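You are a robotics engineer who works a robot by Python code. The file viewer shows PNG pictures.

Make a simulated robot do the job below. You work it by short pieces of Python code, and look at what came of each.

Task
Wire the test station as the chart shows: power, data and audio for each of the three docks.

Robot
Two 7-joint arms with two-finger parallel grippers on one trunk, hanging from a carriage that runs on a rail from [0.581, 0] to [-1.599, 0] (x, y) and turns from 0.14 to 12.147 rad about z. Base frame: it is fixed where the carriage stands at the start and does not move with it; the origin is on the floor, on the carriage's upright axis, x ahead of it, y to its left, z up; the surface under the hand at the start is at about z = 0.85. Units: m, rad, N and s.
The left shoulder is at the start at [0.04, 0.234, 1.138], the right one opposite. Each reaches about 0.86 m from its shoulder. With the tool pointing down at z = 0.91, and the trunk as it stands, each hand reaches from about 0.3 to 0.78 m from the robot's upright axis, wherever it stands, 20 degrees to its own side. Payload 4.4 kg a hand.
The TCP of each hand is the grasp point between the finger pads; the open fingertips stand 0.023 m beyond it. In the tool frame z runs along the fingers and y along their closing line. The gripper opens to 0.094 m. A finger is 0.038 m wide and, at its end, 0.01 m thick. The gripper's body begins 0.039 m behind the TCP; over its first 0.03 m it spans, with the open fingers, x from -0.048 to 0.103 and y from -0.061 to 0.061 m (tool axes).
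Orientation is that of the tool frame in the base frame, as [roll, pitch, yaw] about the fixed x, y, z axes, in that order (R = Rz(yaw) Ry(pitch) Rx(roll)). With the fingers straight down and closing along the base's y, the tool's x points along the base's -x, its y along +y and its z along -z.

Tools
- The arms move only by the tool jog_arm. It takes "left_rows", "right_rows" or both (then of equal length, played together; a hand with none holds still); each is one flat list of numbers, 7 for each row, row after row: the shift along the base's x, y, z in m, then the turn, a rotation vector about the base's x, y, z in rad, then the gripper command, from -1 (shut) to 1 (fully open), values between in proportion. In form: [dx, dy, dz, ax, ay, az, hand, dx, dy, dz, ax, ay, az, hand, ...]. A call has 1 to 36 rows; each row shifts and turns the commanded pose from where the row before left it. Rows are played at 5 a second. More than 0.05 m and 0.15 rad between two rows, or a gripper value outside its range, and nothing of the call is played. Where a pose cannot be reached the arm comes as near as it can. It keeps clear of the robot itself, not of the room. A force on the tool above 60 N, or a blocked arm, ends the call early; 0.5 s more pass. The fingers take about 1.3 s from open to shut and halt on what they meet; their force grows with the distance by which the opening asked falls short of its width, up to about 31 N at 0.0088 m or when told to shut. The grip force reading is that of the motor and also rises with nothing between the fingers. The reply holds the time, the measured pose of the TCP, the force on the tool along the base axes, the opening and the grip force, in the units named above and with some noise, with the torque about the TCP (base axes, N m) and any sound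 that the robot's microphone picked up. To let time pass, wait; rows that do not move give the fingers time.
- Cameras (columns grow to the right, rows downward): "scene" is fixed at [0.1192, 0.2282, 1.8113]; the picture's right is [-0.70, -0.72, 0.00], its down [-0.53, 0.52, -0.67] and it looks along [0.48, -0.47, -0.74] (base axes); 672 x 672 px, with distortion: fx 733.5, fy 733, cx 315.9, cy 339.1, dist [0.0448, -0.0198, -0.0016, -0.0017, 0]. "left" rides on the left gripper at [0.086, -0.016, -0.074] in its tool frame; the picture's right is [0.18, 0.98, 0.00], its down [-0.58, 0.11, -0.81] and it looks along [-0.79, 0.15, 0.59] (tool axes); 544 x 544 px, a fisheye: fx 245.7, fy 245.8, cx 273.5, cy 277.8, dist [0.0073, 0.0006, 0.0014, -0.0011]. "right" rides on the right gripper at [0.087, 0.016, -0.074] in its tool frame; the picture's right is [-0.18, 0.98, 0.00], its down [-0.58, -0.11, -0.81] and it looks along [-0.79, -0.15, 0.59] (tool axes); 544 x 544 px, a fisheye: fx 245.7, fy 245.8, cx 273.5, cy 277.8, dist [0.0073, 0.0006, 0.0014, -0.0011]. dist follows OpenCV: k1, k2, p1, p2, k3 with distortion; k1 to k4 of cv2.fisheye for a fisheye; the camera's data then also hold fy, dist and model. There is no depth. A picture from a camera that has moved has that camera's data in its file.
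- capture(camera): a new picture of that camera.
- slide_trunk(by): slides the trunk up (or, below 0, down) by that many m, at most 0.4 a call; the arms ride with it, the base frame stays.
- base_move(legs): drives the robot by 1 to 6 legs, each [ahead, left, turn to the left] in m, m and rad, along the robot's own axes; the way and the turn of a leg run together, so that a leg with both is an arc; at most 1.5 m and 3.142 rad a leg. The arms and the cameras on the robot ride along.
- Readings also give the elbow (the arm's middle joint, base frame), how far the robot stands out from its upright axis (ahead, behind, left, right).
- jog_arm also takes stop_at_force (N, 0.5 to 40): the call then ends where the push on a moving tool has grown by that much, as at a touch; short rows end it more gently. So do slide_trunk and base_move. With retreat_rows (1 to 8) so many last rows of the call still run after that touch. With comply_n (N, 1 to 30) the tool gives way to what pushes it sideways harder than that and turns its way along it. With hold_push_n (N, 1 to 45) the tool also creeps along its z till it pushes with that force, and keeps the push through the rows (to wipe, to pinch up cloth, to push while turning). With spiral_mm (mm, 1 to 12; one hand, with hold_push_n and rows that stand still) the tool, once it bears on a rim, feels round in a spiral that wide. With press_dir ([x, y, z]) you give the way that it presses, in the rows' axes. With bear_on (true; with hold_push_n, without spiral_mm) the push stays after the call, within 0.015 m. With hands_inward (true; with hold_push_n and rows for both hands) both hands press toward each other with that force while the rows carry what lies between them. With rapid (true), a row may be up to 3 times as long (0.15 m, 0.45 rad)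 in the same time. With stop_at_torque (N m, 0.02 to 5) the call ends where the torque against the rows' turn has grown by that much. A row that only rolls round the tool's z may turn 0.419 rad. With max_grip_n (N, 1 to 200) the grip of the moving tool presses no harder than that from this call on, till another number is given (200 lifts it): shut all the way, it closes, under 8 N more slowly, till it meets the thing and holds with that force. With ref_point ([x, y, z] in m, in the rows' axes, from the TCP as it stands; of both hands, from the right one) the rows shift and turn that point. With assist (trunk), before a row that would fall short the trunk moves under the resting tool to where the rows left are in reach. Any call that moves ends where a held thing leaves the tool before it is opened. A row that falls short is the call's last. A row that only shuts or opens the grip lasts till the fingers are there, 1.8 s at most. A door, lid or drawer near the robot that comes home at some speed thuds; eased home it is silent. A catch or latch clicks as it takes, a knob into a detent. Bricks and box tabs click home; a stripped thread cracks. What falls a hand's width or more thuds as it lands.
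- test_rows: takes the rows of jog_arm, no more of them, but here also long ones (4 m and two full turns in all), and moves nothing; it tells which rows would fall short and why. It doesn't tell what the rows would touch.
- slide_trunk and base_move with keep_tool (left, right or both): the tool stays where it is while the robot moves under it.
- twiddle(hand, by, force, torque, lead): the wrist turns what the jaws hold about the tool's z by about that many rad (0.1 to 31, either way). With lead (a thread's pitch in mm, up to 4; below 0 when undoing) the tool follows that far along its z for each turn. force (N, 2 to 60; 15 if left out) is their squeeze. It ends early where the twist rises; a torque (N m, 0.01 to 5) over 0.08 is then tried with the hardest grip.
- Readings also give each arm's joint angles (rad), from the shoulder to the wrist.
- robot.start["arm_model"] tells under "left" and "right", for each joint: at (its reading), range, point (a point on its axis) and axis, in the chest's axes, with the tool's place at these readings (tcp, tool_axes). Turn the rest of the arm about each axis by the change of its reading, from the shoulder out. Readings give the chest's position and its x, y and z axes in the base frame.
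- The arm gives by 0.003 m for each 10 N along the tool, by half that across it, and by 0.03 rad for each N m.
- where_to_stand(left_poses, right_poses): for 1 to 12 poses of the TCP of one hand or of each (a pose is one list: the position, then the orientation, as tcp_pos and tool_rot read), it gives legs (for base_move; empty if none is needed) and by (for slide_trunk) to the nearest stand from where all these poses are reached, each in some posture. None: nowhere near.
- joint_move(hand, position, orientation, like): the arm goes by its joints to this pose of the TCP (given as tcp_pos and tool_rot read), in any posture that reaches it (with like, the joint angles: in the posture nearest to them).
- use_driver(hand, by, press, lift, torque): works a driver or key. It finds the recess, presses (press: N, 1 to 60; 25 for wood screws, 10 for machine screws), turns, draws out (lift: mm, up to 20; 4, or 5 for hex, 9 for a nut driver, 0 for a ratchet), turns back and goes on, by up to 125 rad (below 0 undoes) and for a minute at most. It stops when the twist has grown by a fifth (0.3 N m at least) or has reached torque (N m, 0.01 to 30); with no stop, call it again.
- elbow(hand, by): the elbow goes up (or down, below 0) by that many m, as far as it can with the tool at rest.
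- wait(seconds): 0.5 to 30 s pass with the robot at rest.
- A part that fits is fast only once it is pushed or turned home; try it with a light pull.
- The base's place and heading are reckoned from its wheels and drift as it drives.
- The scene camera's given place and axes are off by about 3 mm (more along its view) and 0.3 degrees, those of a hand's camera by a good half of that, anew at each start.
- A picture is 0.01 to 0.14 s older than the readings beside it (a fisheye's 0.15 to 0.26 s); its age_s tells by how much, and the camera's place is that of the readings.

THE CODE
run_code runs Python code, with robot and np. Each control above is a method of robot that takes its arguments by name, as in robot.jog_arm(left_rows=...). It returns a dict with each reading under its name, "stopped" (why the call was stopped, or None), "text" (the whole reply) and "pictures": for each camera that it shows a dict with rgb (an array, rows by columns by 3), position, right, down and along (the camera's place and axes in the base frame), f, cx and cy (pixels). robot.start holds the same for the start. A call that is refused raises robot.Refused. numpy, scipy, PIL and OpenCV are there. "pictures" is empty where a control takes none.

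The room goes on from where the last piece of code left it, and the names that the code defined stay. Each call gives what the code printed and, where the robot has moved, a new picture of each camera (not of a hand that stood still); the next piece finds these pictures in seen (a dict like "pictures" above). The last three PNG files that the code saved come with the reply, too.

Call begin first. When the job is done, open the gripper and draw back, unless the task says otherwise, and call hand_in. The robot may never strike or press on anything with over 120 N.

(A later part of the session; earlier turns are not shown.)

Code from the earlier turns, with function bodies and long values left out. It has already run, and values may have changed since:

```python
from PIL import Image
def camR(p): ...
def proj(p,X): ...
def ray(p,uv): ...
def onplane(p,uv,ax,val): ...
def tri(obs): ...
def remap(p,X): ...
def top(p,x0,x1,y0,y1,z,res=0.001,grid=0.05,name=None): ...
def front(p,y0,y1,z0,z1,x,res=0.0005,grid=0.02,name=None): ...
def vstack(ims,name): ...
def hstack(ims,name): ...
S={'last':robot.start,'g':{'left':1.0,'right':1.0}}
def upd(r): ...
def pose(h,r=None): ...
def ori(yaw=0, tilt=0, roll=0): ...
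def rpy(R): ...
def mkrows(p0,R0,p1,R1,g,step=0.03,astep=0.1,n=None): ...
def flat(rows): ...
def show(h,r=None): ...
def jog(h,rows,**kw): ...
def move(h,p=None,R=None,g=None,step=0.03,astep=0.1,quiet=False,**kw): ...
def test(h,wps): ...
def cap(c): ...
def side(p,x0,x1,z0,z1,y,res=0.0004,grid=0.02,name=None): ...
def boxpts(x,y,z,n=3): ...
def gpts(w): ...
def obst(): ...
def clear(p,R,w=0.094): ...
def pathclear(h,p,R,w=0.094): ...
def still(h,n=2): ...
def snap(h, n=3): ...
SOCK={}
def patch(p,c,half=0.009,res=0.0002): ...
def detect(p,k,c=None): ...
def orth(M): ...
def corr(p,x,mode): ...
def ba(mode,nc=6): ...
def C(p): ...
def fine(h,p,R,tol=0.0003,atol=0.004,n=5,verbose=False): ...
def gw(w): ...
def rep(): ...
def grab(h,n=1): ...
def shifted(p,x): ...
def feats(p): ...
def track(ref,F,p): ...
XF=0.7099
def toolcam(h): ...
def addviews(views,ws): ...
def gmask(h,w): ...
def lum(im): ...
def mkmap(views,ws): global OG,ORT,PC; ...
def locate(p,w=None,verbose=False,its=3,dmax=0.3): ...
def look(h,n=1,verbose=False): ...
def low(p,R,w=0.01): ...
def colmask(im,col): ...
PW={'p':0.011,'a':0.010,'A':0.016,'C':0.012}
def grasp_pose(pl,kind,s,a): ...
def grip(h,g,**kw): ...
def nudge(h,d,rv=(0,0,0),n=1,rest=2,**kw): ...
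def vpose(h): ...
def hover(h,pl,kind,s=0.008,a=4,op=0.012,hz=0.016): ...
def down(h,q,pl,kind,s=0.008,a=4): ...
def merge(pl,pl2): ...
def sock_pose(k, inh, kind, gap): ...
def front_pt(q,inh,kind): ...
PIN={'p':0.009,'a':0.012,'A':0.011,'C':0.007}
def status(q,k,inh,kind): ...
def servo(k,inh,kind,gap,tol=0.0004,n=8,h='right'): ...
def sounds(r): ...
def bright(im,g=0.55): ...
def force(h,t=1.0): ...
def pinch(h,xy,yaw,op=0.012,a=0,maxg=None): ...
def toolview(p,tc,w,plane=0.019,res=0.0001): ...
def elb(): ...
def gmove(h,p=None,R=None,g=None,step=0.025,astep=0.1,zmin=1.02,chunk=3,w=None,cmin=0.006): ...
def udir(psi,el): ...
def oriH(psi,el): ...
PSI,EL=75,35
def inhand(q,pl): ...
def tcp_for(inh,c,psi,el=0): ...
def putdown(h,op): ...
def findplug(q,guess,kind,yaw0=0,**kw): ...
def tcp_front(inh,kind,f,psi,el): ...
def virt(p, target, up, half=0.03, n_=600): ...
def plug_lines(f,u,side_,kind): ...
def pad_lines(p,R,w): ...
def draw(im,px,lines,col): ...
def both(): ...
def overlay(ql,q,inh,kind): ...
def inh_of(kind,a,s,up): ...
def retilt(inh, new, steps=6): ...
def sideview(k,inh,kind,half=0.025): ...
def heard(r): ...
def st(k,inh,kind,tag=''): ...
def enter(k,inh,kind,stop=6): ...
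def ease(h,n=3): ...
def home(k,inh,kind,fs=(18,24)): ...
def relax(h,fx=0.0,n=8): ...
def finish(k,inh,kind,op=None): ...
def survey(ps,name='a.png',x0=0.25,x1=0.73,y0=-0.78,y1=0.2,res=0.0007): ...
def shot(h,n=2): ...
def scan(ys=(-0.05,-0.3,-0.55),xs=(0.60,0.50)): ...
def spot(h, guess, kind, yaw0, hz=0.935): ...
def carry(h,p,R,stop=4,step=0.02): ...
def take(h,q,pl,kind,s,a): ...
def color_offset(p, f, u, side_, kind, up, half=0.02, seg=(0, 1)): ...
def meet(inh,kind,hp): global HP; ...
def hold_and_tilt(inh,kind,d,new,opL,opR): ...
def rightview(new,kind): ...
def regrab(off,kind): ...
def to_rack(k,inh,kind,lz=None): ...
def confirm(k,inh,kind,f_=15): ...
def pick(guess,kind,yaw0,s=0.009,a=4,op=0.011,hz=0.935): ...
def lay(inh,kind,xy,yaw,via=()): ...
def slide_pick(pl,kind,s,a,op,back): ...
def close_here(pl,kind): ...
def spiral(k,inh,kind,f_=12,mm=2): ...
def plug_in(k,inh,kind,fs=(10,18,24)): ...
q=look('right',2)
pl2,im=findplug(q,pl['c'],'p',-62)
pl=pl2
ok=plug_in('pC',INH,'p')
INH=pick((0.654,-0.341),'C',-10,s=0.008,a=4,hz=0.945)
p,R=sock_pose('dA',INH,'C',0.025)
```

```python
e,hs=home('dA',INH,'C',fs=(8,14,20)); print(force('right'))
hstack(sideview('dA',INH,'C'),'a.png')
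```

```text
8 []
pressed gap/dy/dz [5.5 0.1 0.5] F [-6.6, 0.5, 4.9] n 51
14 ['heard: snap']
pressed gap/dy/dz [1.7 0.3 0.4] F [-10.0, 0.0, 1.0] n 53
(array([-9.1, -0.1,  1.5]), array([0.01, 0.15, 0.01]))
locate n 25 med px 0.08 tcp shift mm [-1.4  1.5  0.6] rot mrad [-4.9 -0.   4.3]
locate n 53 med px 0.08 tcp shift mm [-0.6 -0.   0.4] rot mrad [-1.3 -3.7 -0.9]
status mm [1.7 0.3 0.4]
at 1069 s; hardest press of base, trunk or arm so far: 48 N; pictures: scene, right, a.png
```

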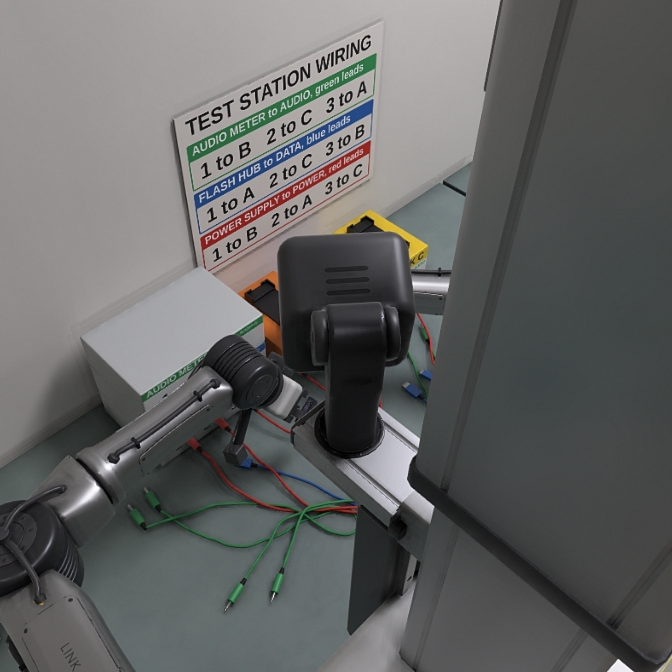

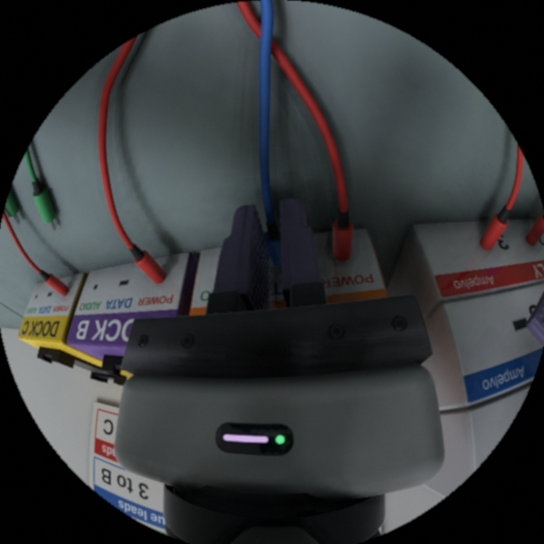

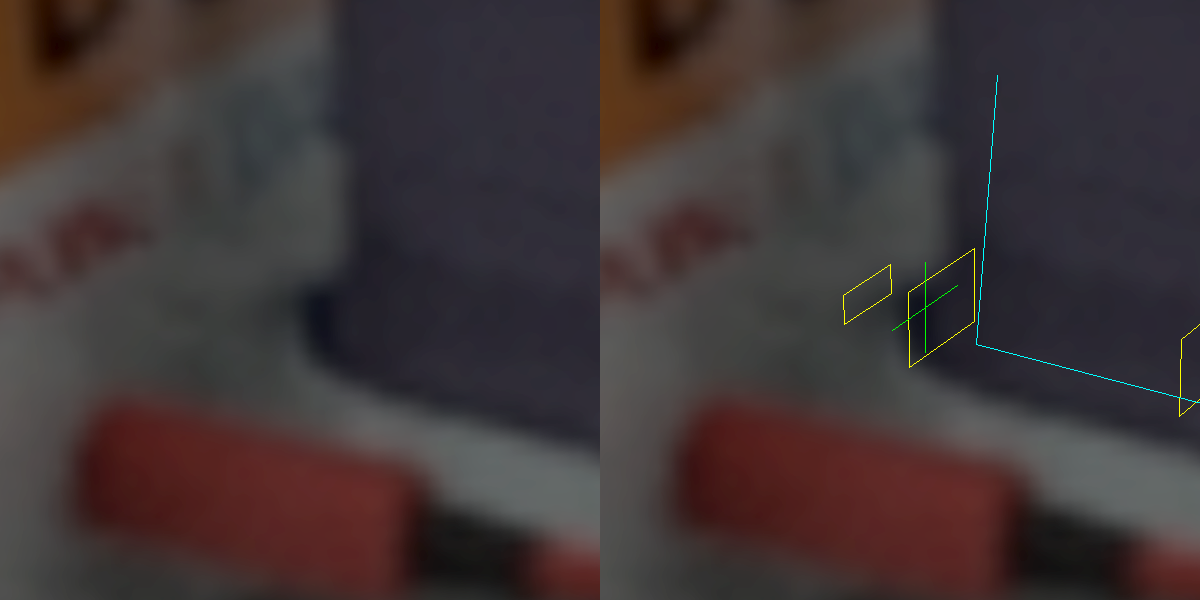

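```python
confirm('dA',INH,'C',18); print(force('right')); finish('dA',INH,'C')
gmove('right',[0.63,-0.40,0.95],ori(-35,10),g=gw(0.06))
def seatview(p,k,kind,half=0.025):
    f=SOCK[k].copy(); f[0]=XF; im,px=virt(p,f-[0.008,0,0],np.array([0,0,1.]),half,500); raw=im.copy()
    draw(im,px,plug_lines(f,np.array([1.,0,0]),np.array([0,1.,0]),kind)[:2],'yellow'); return raw,im
gmove('right',[0.65,-0.33,0.96],ori(35,0)); q=look('right',3,True)
gmove('left',[0.61,-0.15,0.97],ori(-80,30)); ql=look('left',3,True)
hstack([seatview(q,'dA','C')[1],seatview(ql,'dA','C')[1]],'a.png')
```

```text
[]
confirm gap/dy/dz [1.1 0.2 0.3] F [-19.1, 0.7, 4.2] n 53
(array([-19.4,   0.3,   5. ]), array([-0.01,  0.17,  0.02]))
unloaded gap/dy/dz [1.1 0.3 0.4] F [-0.4, 0.1, -0.2] n 53
pulled gap/dy/dz [1.1 0.3 0.4] F [3.4, 0.5, -1.4] n 53
[]
['pA', 'p2', 'pB', 'p1', 'p3', 'pC', 'dA']
locate n 60 med px 0.05 tcp shift mm [-0.8  0.2 -0.2] rot mrad [ 2.1 -2.3  0.8]
locate n 46 med px 0.06 tcp shift mm [-0.4  0.9  0.3] rot mrad [-4.3 -3.1  5.3]
at 1100 s; hardest press of base, trunk or arm so far: 48 N; pictures: scene, right, left, a.png
```

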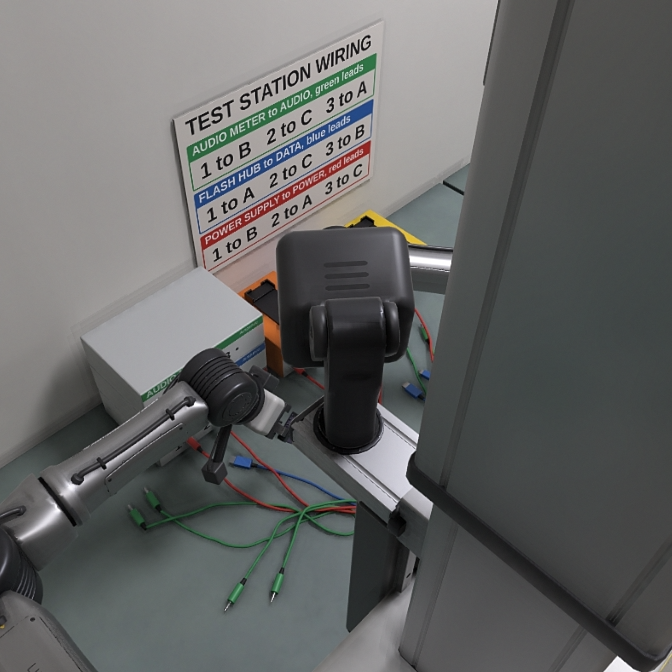

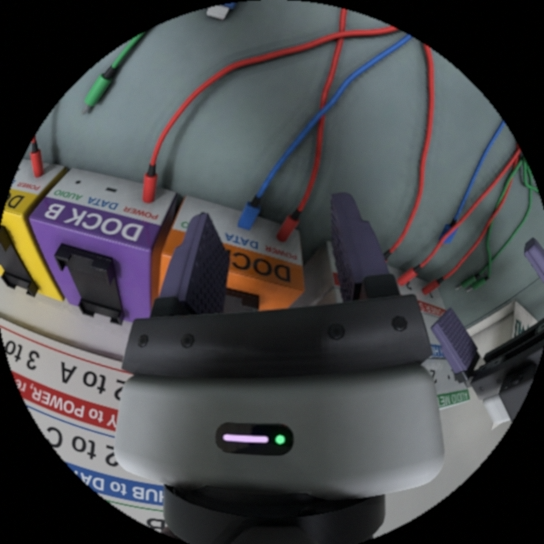

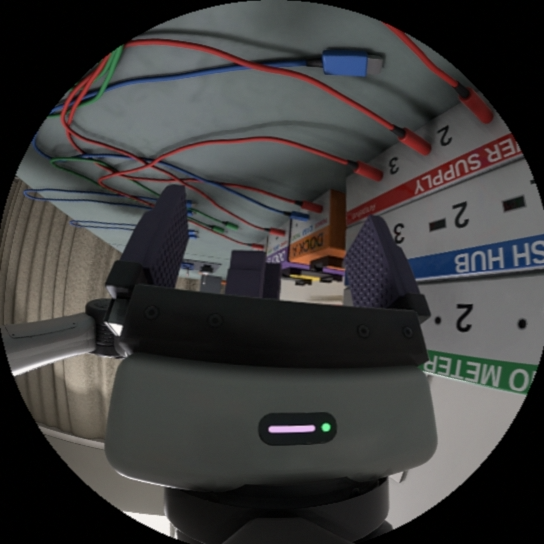

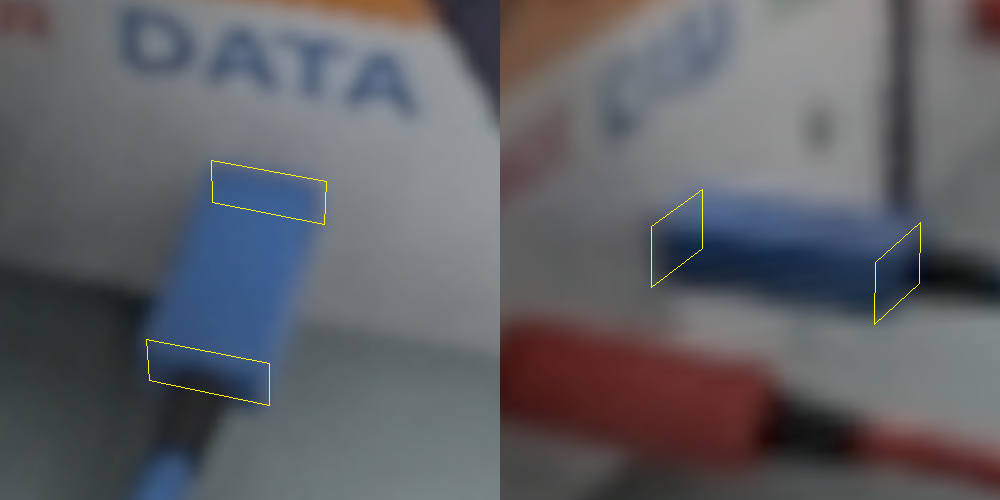

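```python
gmove('left',[0.58,0.0,1.03],ori(-85,20),step=0.04); gmove('left',[0.58,0.10,1.03],ori(-90,15),step=0.04)
gmove('right',[0.60,-0.25,0.97],ori(10,0),g=1,step=0.04); gmove('right',[0.585,-0.16,0.935],ori(10,-5))
q=look('right',2,True); top(q,0.45,0.68,-0.28,-0.05,0.853,res=0.0003,grid=0.02,name='a.png')
```

```text
locate: too few 0
at 1107 s; hardest press of base, trunk or arm so far: 48 N; pictures: scene, right, left, a.png
```

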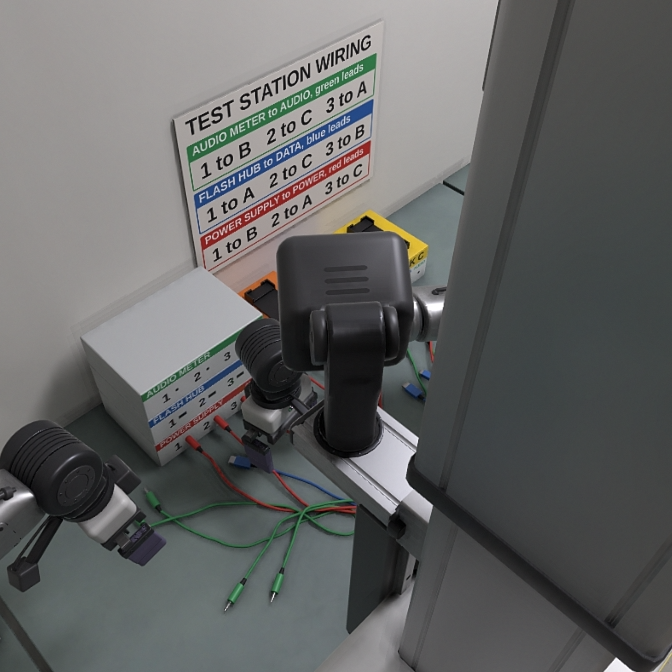

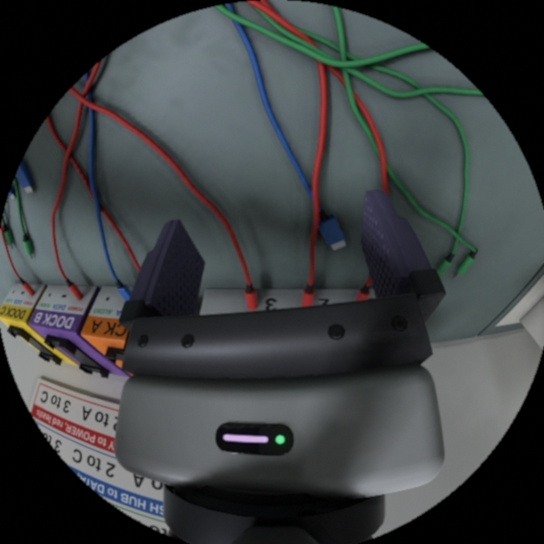

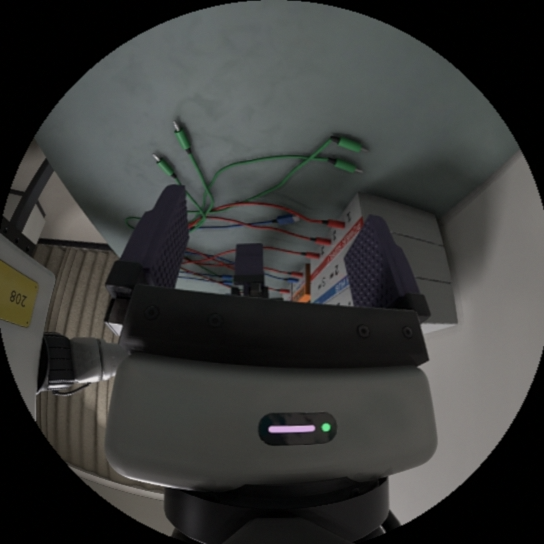

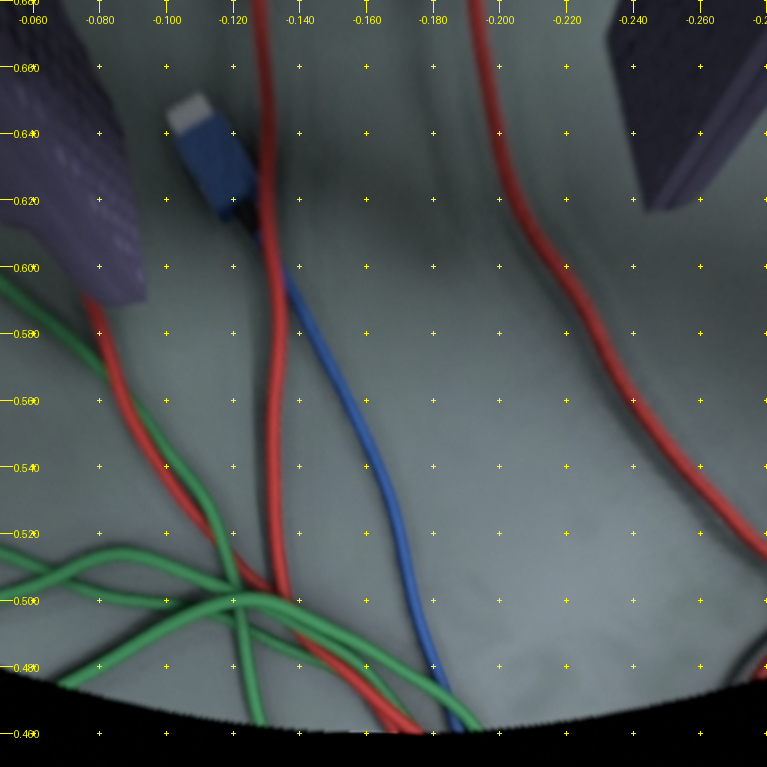

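```python
gmove('right',[0.548,-0.16,0.91],ori(24,0),g=gw(0.012))
pinch('right',(0.548,-0.160),24); assert S['last']['right_width']<0.005
nudge('right',[0,0,0.002]); nudge('right',[-0.03,-0.02,0],n=8,rest=0); nudge('right',[-0.013,-0.04,0],n=8); show('right')
nudge('right',[0,0,-0.001]); grip('right',gw(0.014)); nudge('right',[0,0,0.04],n=4)
gmove('right',[0.61,-0.175,0.935],ori(20,0),g=gw(0.06))
q=look('right',2,True); top(q,0.50,0.68,-0.26,-0.08,0.853,res=0.0003,grid=0.02,name='a.png')
```

```text
right p [0.5476, -0.1632, 0.8902] rot [3.141, -0.006, -2.724] F [0.1, 0.4, -0.4] w 0.0121 gf 0.1 stop None
   err [-0.0004 -0.0032  0.0012] 0.006
STOPPED stopped in row 8 (right hand): the force on the tool changed by as much as was asked; the commanded pose now lies on the row's line, as far along as the tool got
touch at [ 0.     -0.0008 -0.0007]
right p [0.548, -0.1607, 0.8723] rot [3.141, -0.006, -2.724] F [-0.2, 0.5, 0.2] w 0.0031 gf 31.2 stop None
right p [0.5056, -0.2208, 0.876] rot [3.141, -0.005, -2.724] F [-0.7, -0.4, 0.3] w 0.0031 gf 30.9 stop None
locate n 39 med px 0.05 tcp shift mm [ 0.8  1.5 -0.6] rot mrad [ 0.6 -2.2 -1.3]
at 1126 s; hardest press of base, trunk or arm so far: 48 N; pictures: scene, right, a.png
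```

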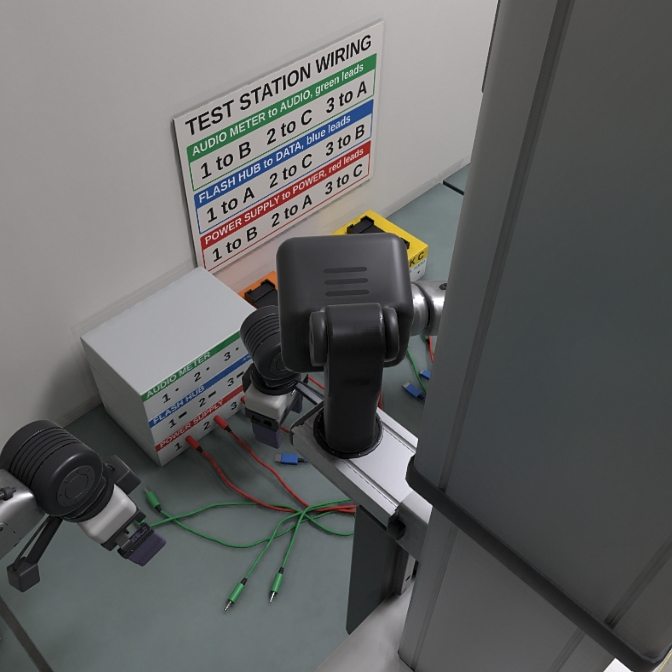

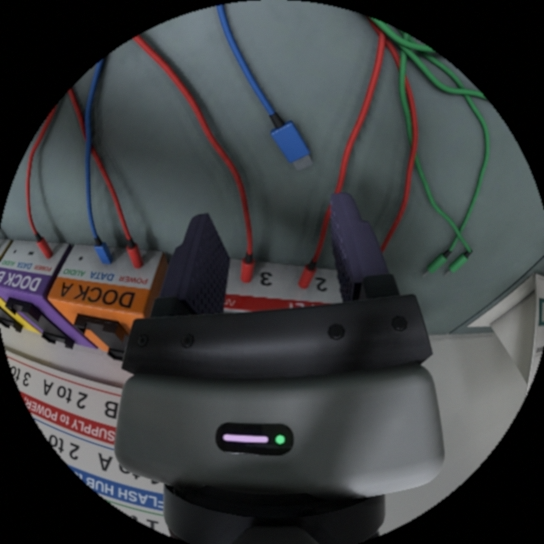

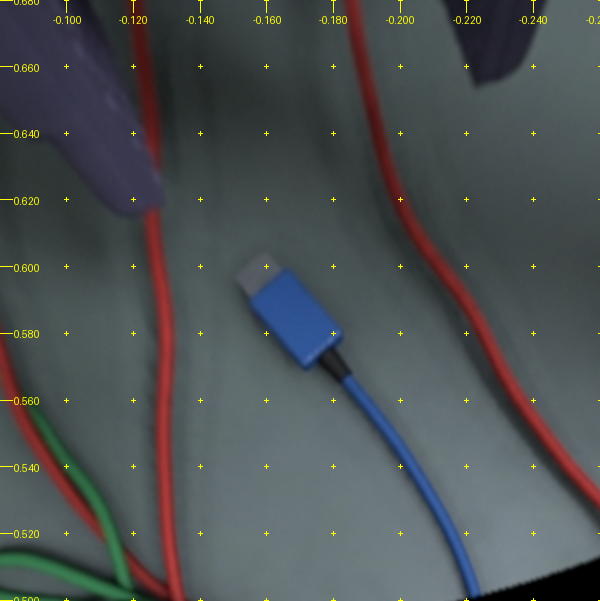

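```python
INH=pick((0.585,-0.169),'A',38,s=0.010,a=2)
nudge('right',[0,0,0.045],n=4)
hp=[0.575,-0.11,0.975]
carry('right',*tcp_front(INH,'A',[0.585,-0.13,0.94],60,15)); carry('right',*tcp_front(INH,'A',hp,PSI,EL)); elb()
hstack(meet(INH,'A',hp),'a.png')
```

```text
{'c': array([ 0.5826, -0.1698,  0.854 ]), 'yaw': 40.9, 'L': 0.028, 'W': 0.0171} n 35
clear at grasp [(0.0, 'finger', 'table'), (0.0597, 'body', 'table'), (0.0676, 'box', 'table')]
{'c': array([ 0.5812, -0.1719,  0.854 ]), 'yaw': 39.5, 'L': 0.0303, 'W': 0.0173} 30
STOPPED stopped in row 8 (right hand): the force on the tool changed by as much as was asked; the commanded pose now lies on the row's line, as far along as the tool got
down: tcp err mm [ 0.9  0.9 -0.5] n 26 F [0.5, 0.8, 0.0]
right p [0.5701, -0.1823, 0.8741] rot [3.14, 0.037, -2.426] F [-0.2, 0.4, 0.4] w 0.0147 gf 30.5 stop None
in hand c mm [-14.7   0.   20.1] tilt 2.2 lowest 0.8493
carried; F [ 0.5 -0.2  0.6] w 0.0147
carried; F [-1.  -0.3 -0.2] w 0.0147
elbows [0.5028, 0.4572, 1.1551] [0.4117, -0.5302, 1.0419]
elbows [0.543, 0.3712, 1.0843] [0.4083, -0.5315, 1.0421]
plug front in left tool mm [ 2.2 -0.  47.1] axis [ 0.005  0.002 -1.   ]
at 1153 s; hardest press of base, trunk or arm so far: 48 N; pictures: scene, right, left, b.png, a.png
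```

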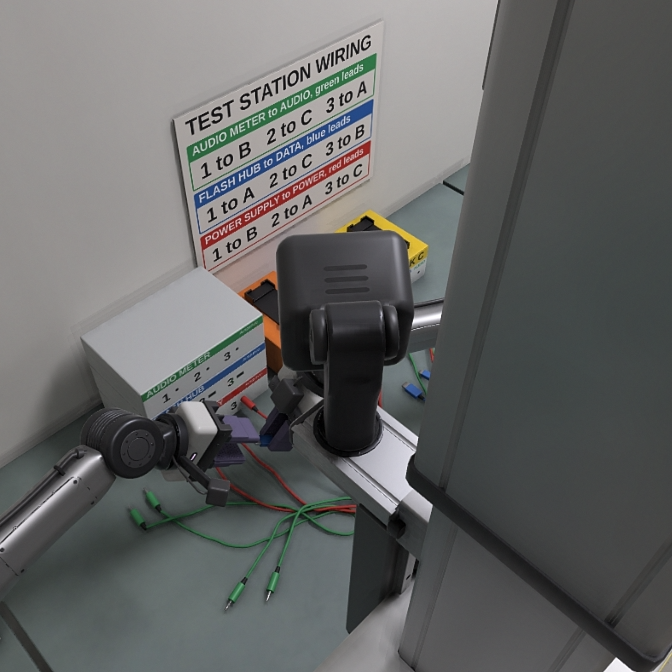

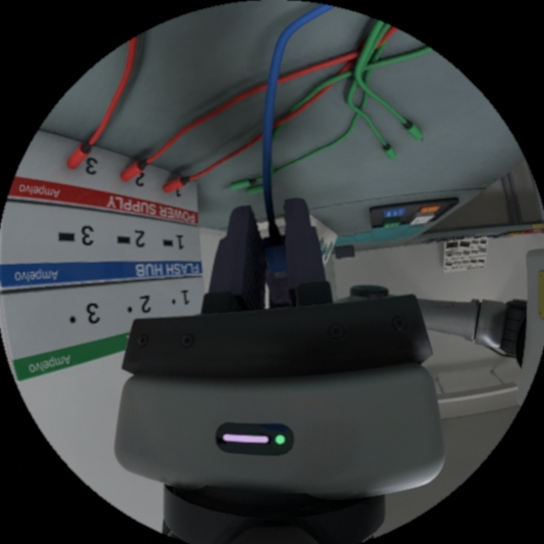

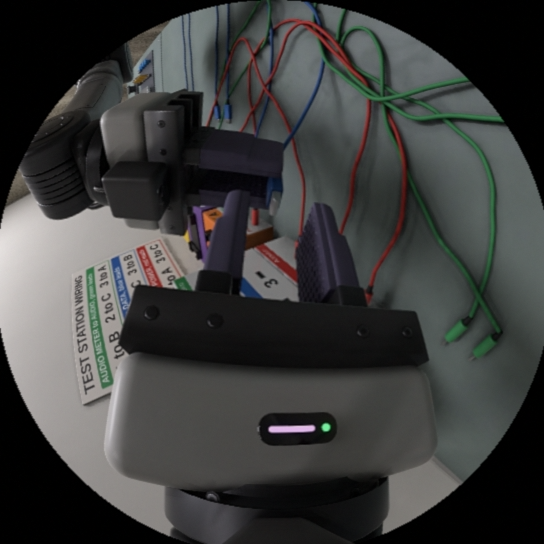

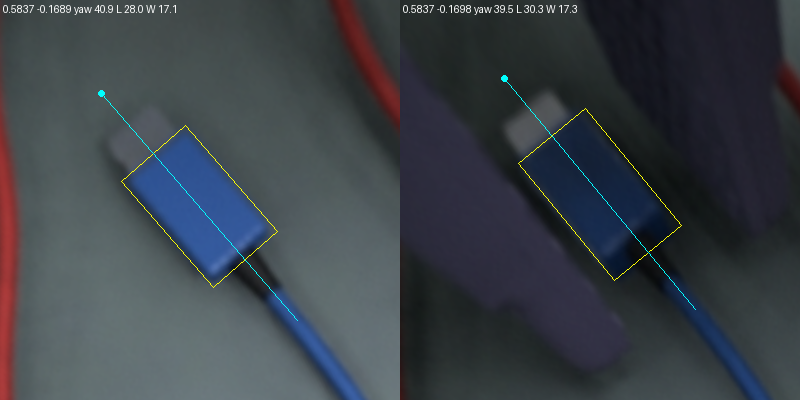

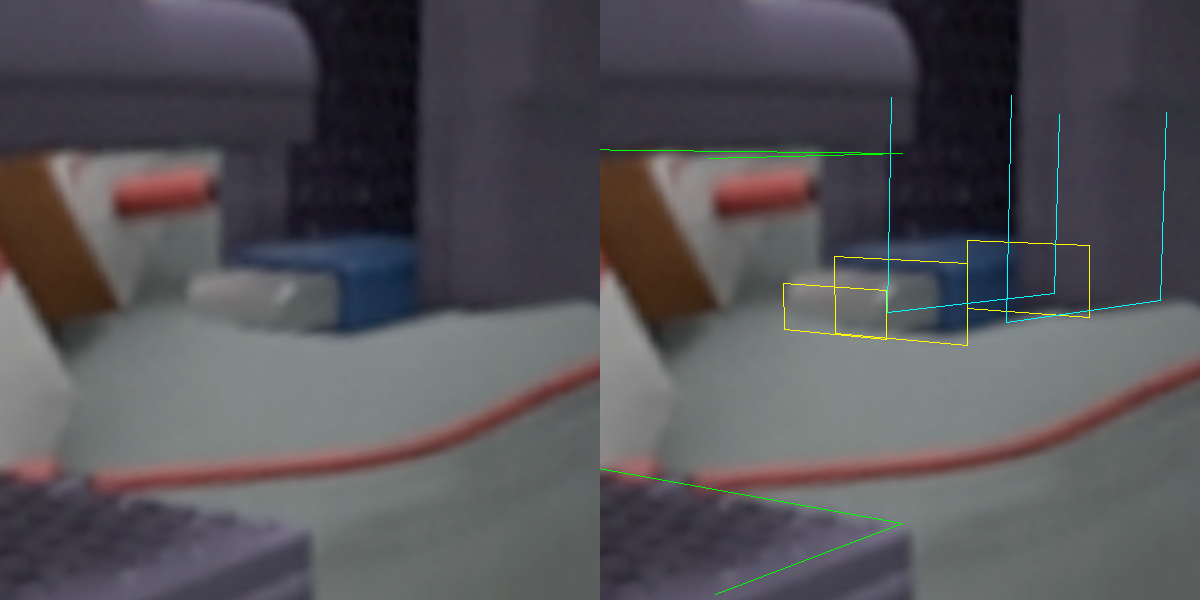

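```python
NEW=inh_of('A',21,0.0098,0.001); PIN['A']=0.0105
o1=hold_and_tilt(INH,'A',[0,-0.0012,0.0313],NEW,0.020,0.031); elb()
off,im=rightview(NEW,'A'); hstack([o1,im],'b.png'); assert abs(off)<0.003
regrab(off,'A'); INH=inh_of('A',21,0.0098,0.001)
hstack(to_rack('d1',INH,'A',lz=0.96),'a.png')
```

```text
plug front in left tool mm [ 1.3  1.2 17.1] axis [ 0.008 -0.006 -1.   ]
left p [0.5786, -0.0975, 0.9855] rot [-2.177, -0.002, 2.877] F [-0.6, 0.7, -0.4] w 0.0069 gf 30.8 stop None
right p [0.5651, -0.1437, 0.9747] rot [-3.141, 0.651, -1.827] F [-0.9, -0.9, 0.9] w 0.0147 gf 30.7 stop None
left p [0.5787, -0.0975, 0.9856] rot [-2.177, -0.002, 2.875] F [-0.1, 0.3, 0.7] w 0.0069 gf 31.2 stop None
elbows [0.5494, 0.3519, 1.0769] [0.3595, -0.5527, 1.0254]
plug lies -0.9 mm to the right
right p [0.5645, -0.1462, 0.9651] rot [-3.138, 0.977, -1.826] F [2.9, -1.5, 0.2] w 0.0147 gf 31.3 stop None
[(0.0054, 'box', 'rack'), (0.0088, 'finger', 'rack'), (0.0228, 'body', 'rack')]
elbow raised [0.4085, -0.541, 1.0847]
carried; F [ 0.5 -0.4 -0.4] w 0.0147
carried; F [ 0.3 -0.6 -0.4] w 0.0147
elbows [0.4753, 0.4868, 1.126] [0.5293, -0.3999, 1.0834]
elbows [0.5061, 0.4378, 1.0981] [0.5293, -0.3999, 1.0834]
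  servo gap/dy/dz mm [33.5  -0.16 -0.95] rot mrad [-0.  2. -5.] n 14
  servo gap/dy/dz mm [17.91  0.85  0.04] rot mrad [-2.  5. -5.] n 20
locate n 17 med px 0.07 tcp shift mm [-1.2 -0.2  0.5] rot mrad [-5.9 -2.1  5.4]
locate n 20 med px 0.06 tcp shift mm [ 0.   0.9 -0.4] rot mrad [-0.2 -1.8 -2.1]
status mm [17.9  0.7 -0.1]
at 1192 s; hardest press of base, trunk or arm so far: 48 N; pictures: scene, right, left, b.png, a.png
```

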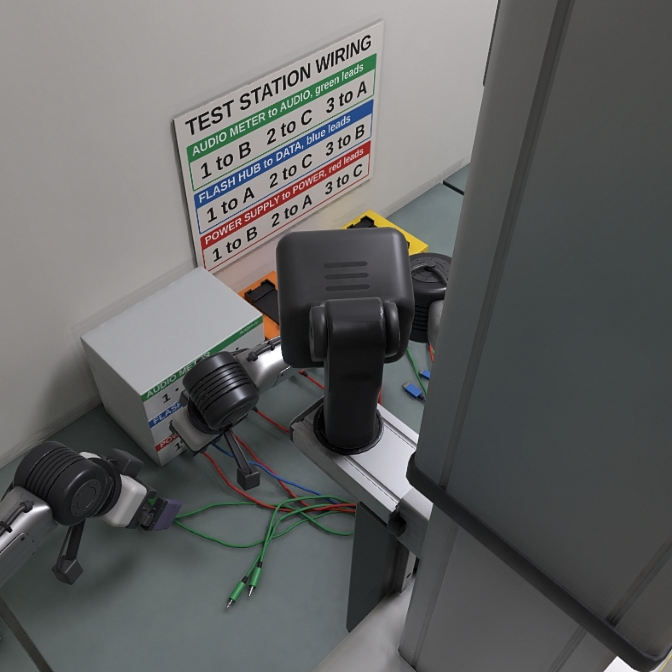

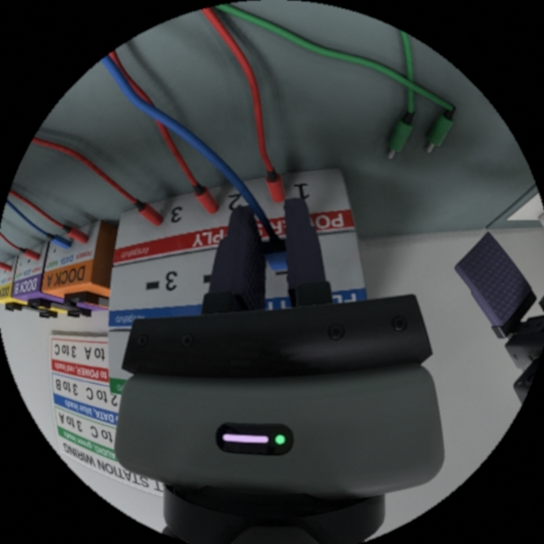

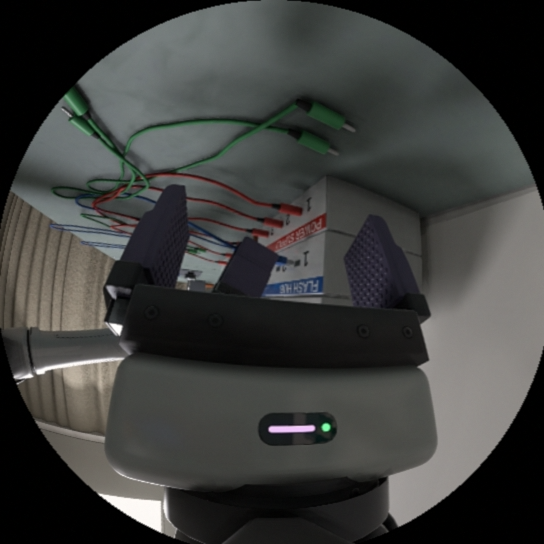

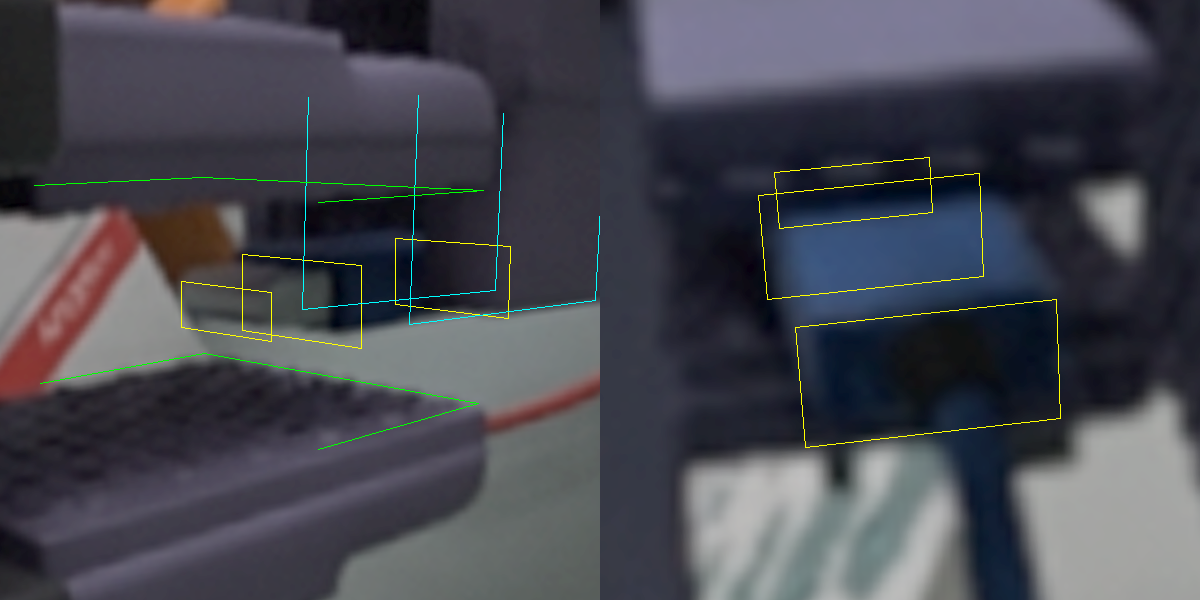

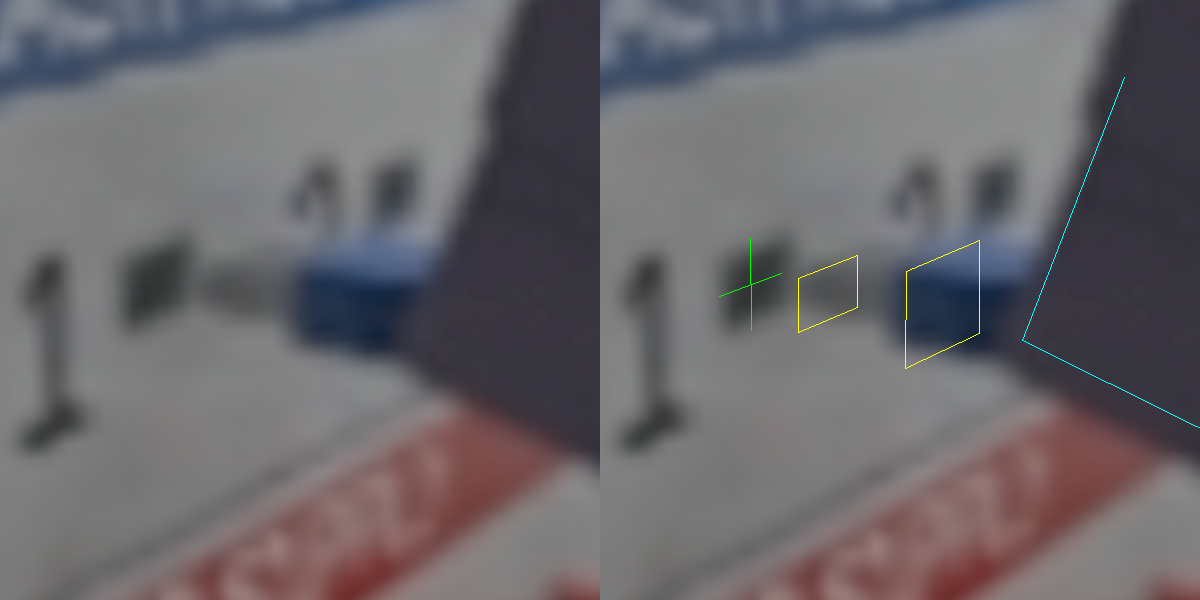

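```python
INH=inh_of('A',21,0.0110,0.0017); PIN['A']=0.0095
e,hs=enter('d1',INH,'A',stop=5); F,T=force('right'); print(F,T)
if e[0]>PIN['A']-0.0018 and max(abs(F[1:]))<1.5: e,hs=spiral('d1',INH,'A')
if not hs and (e[0]<PIN['A']-0.0018 or max(abs(F[1:]))>=1.5): e,hs=home('d1',INH,'A',fs=(8,14,20))
hstack(sideview('d1',INH,'A'),'a.png')
```

```text
servo gap/dy/dz mm [16.74  0.73  0.62] rot mrad [-1.  4. -5.] n 20
  servo gap/dy/dz mm [11.68  0.11  0.58] rot mrad [-1.  3. -5.] n 24
  servo gap/dy/dz mm [11.74  0.04 -0.53] rot mrad [-1.  3. -5.] n 23
  servo gap/dy/dz mm [11.75  0.01  0.44] rot mrad [-1.  3. -5.] n 23
STOPPED stopped in row 9 (right hand): the force on the tool changed by as much as was asked; the commanded pose now lies on the row's line, as far along as the tool got
[]
entered gap/dy/dz [ 6.8  0.2 -0.2] F [-2.1, 0.8, 0.9] n 25
[-2.2 -0.4  0.6] [0.01 0.03 0.02]
8 []
pressed gap/dy/dz [ 6.   0.2 -0.2] F [-7.7, 0.7, 1.3] n 26
14 ['heard: snap']
pressed gap/dy/dz [ 1.   0.2 -0.1] F [-10.7, -0.6, 1.9] n 27
locate n 16 med px 0.07 tcp shift mm [0.2 0.8 0.4] rot mrad [-4.5 -0.3  9.7]
locate n 27 med px 0.06 tcp shift mm [-0.5  1.9 -0.1] rot mrad [-0.8  1.9  0. ]
status mm [ 1.   0.2 -0.1]
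at 1209 s; hardest press of base, trunk or arm so far: 48 N; pictures: scene, right, a.png
```

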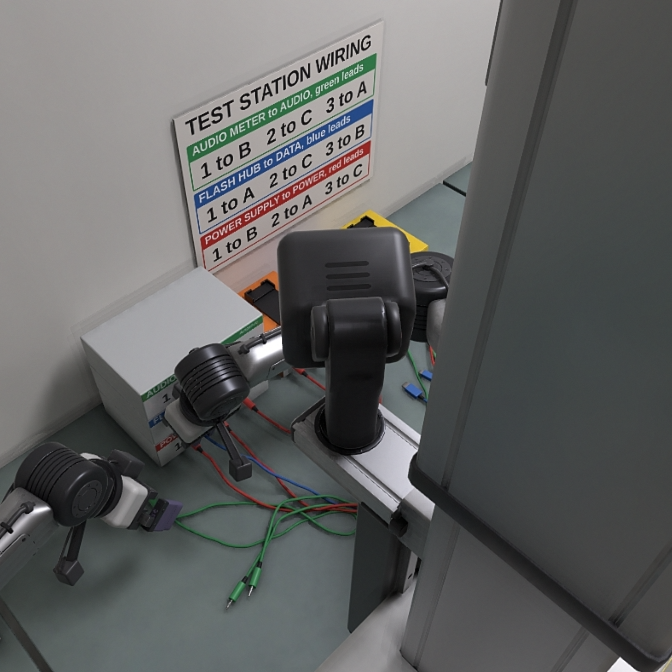

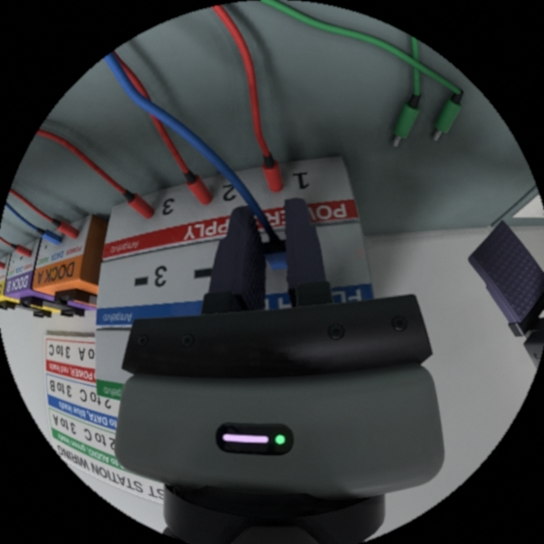

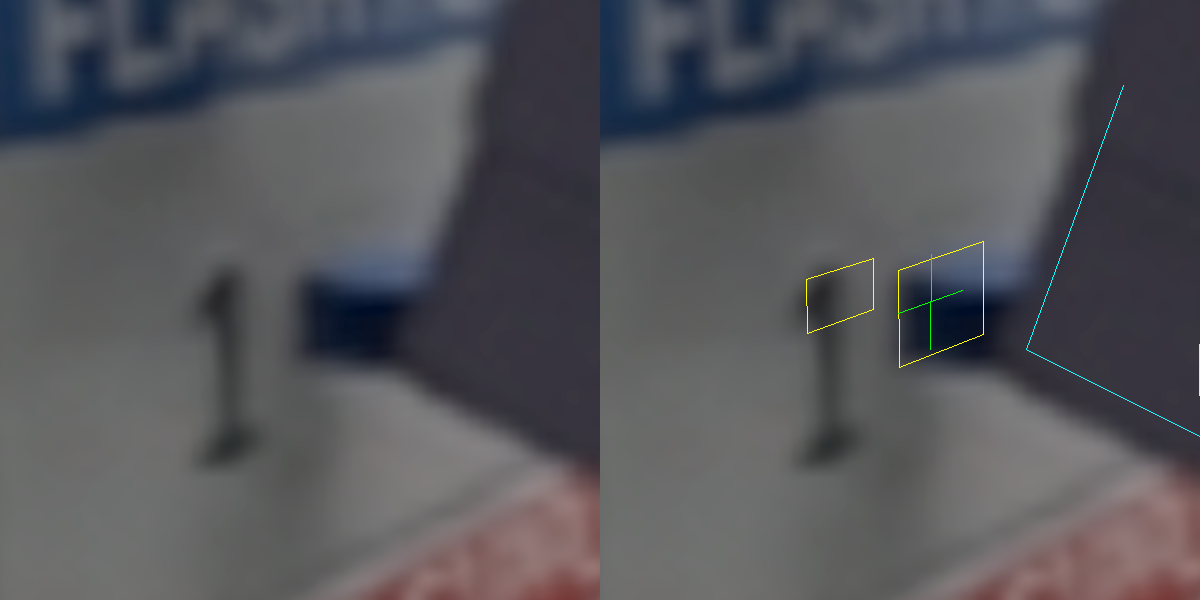

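```python
confirm('d1',INH,'A',18); finish('d1',INH,'A')
gmove('left',[0.56,0.15,1.06],ori(-40,10))
gmove('right',[0.57,-0.15,1.0],ori(0,10)); gmove('right',[0.59,-0.44,0.98],ori(0,0),g=1,step=0.04)
gmove('right',[0.60,-0.45,0.93],ori(0,-5)); qa=look('right',2,True)
gmove('right',[0.60,-0.53,0.93],ori(0,-5)); qb=look('right',2,True)
hstack([top(x_,0.46,0.69,-0.60,-0.38,0.857,res=0.00035,grid=0.02) for x_ in (qa,qb)],'a.png'); print(qa['position'],qb['position'])
```

```text
[]
confirm gap/dy/dz [ 0.8  0.3 -0.1] F [-17.5, -1.7, 4.1] n 27
unloaded gap/dy/dz [ 0.9  0.2 -0. ] F [1.0, -0.5, 0.3] n 25
pulled gap/dy/dz [0.9 0.2 0. ] F [2.4, 1.0, -0.4] n 26
[]
['pA', 'p2', 'pB', 'p1', 'p3', 'pC', 'dA', 'd1']
locate n 4 med px 0.02 tcp shift mm [0.2 0.4 0.2] rot mrad [ 0.5 -1.2  0.3]
locate n 26 med px 0.04 tcp shift mm [0.2 0.9 1.3] rot mrad [-1.7 -3.7  0.6]
[ 0.5188 -0.4321  1.0118] [ 0.5205 -0.5119  1.0119]
at 1242 s; hardest press of base, trunk or arm so far: 48 N; pictures: scene, right, left, a.png
```

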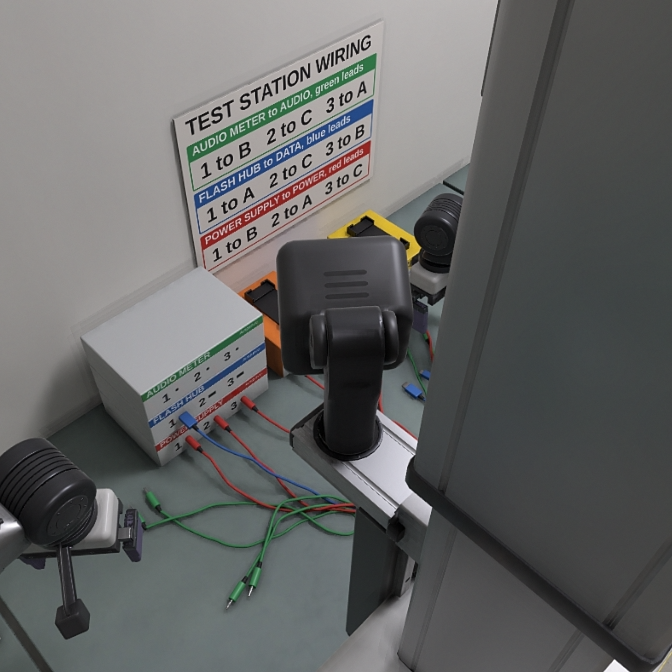

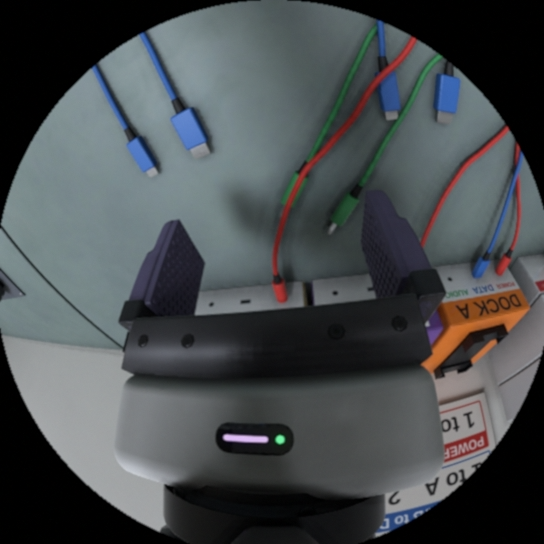

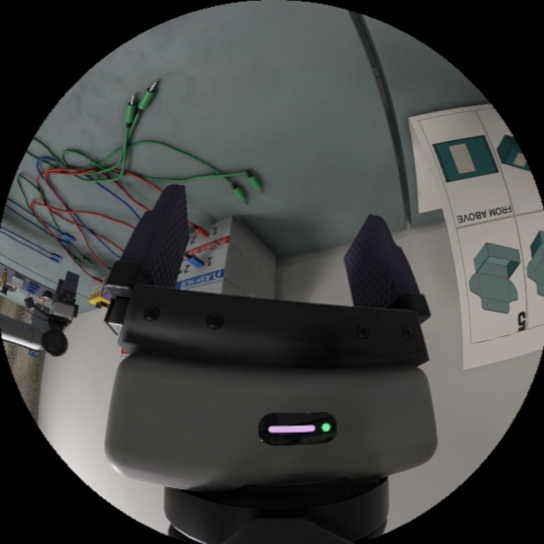

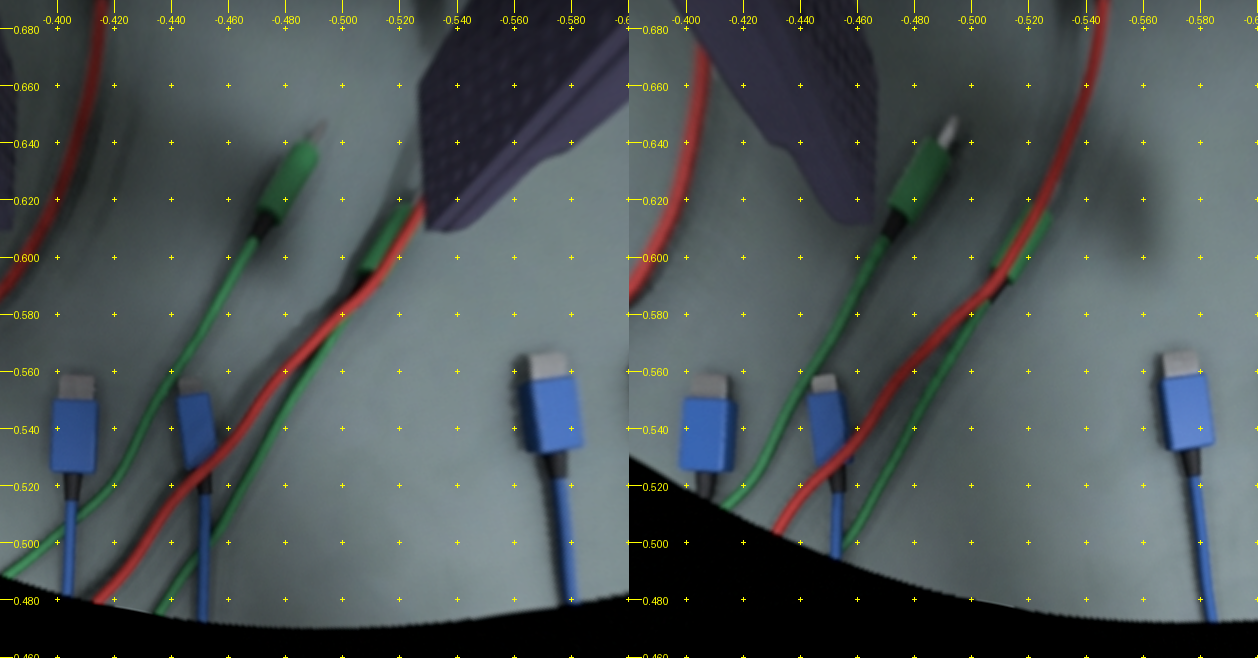

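```python
def pinch_at(h,xy,yaw,zb,op=0.012):
    p=np.array([xy[0],xy[1],zb+0.023]); R=ori(yaw,0)
    gmove(h,p+[0,0,0.02],R,g=gw(op)); still(h,3)
    for dz in (0.006,0):
        q=look(h); e=p+[0,0,dz]-q['tcp']; r=nudge(h,e,n=4,rest=1,stop_at_force=2.5)
    q=look(h); print('at',np.round((q['tcp']-p)*1000,1),q.get('n')); grip(h,-1); show(h)
pinch_at('right',(0.564,-0.482),-42,0.8555); assert 0.002<S['last']['right_width']<0.0042
nudge('right',[0,0,0.018],n=3)
carry('right',[0.553,-0.562,0.896],ori(-12,0),stop=3,step=0.01)
q=shot('right'); Image.fromarray(q['rgb'][20:330,90:450][::-1,::-1]).resize((720,620),Image.LANCZOS).save('a.png')
```

```text
at [-0.  -0.4  0.6] 23
right p [0.5631, -0.4816, 0.8789] rot [-3.139, 0.0, 2.412] F [0.3, -0.3, 0.5] w 0.0031 gf 31.0 stop None
carried; F [-0.8 -0.5  0.3] w 0.0031
at 1258 s; hardest press of base, trunk or arm so far: 48 N; pictures: scene, right, a.png
```

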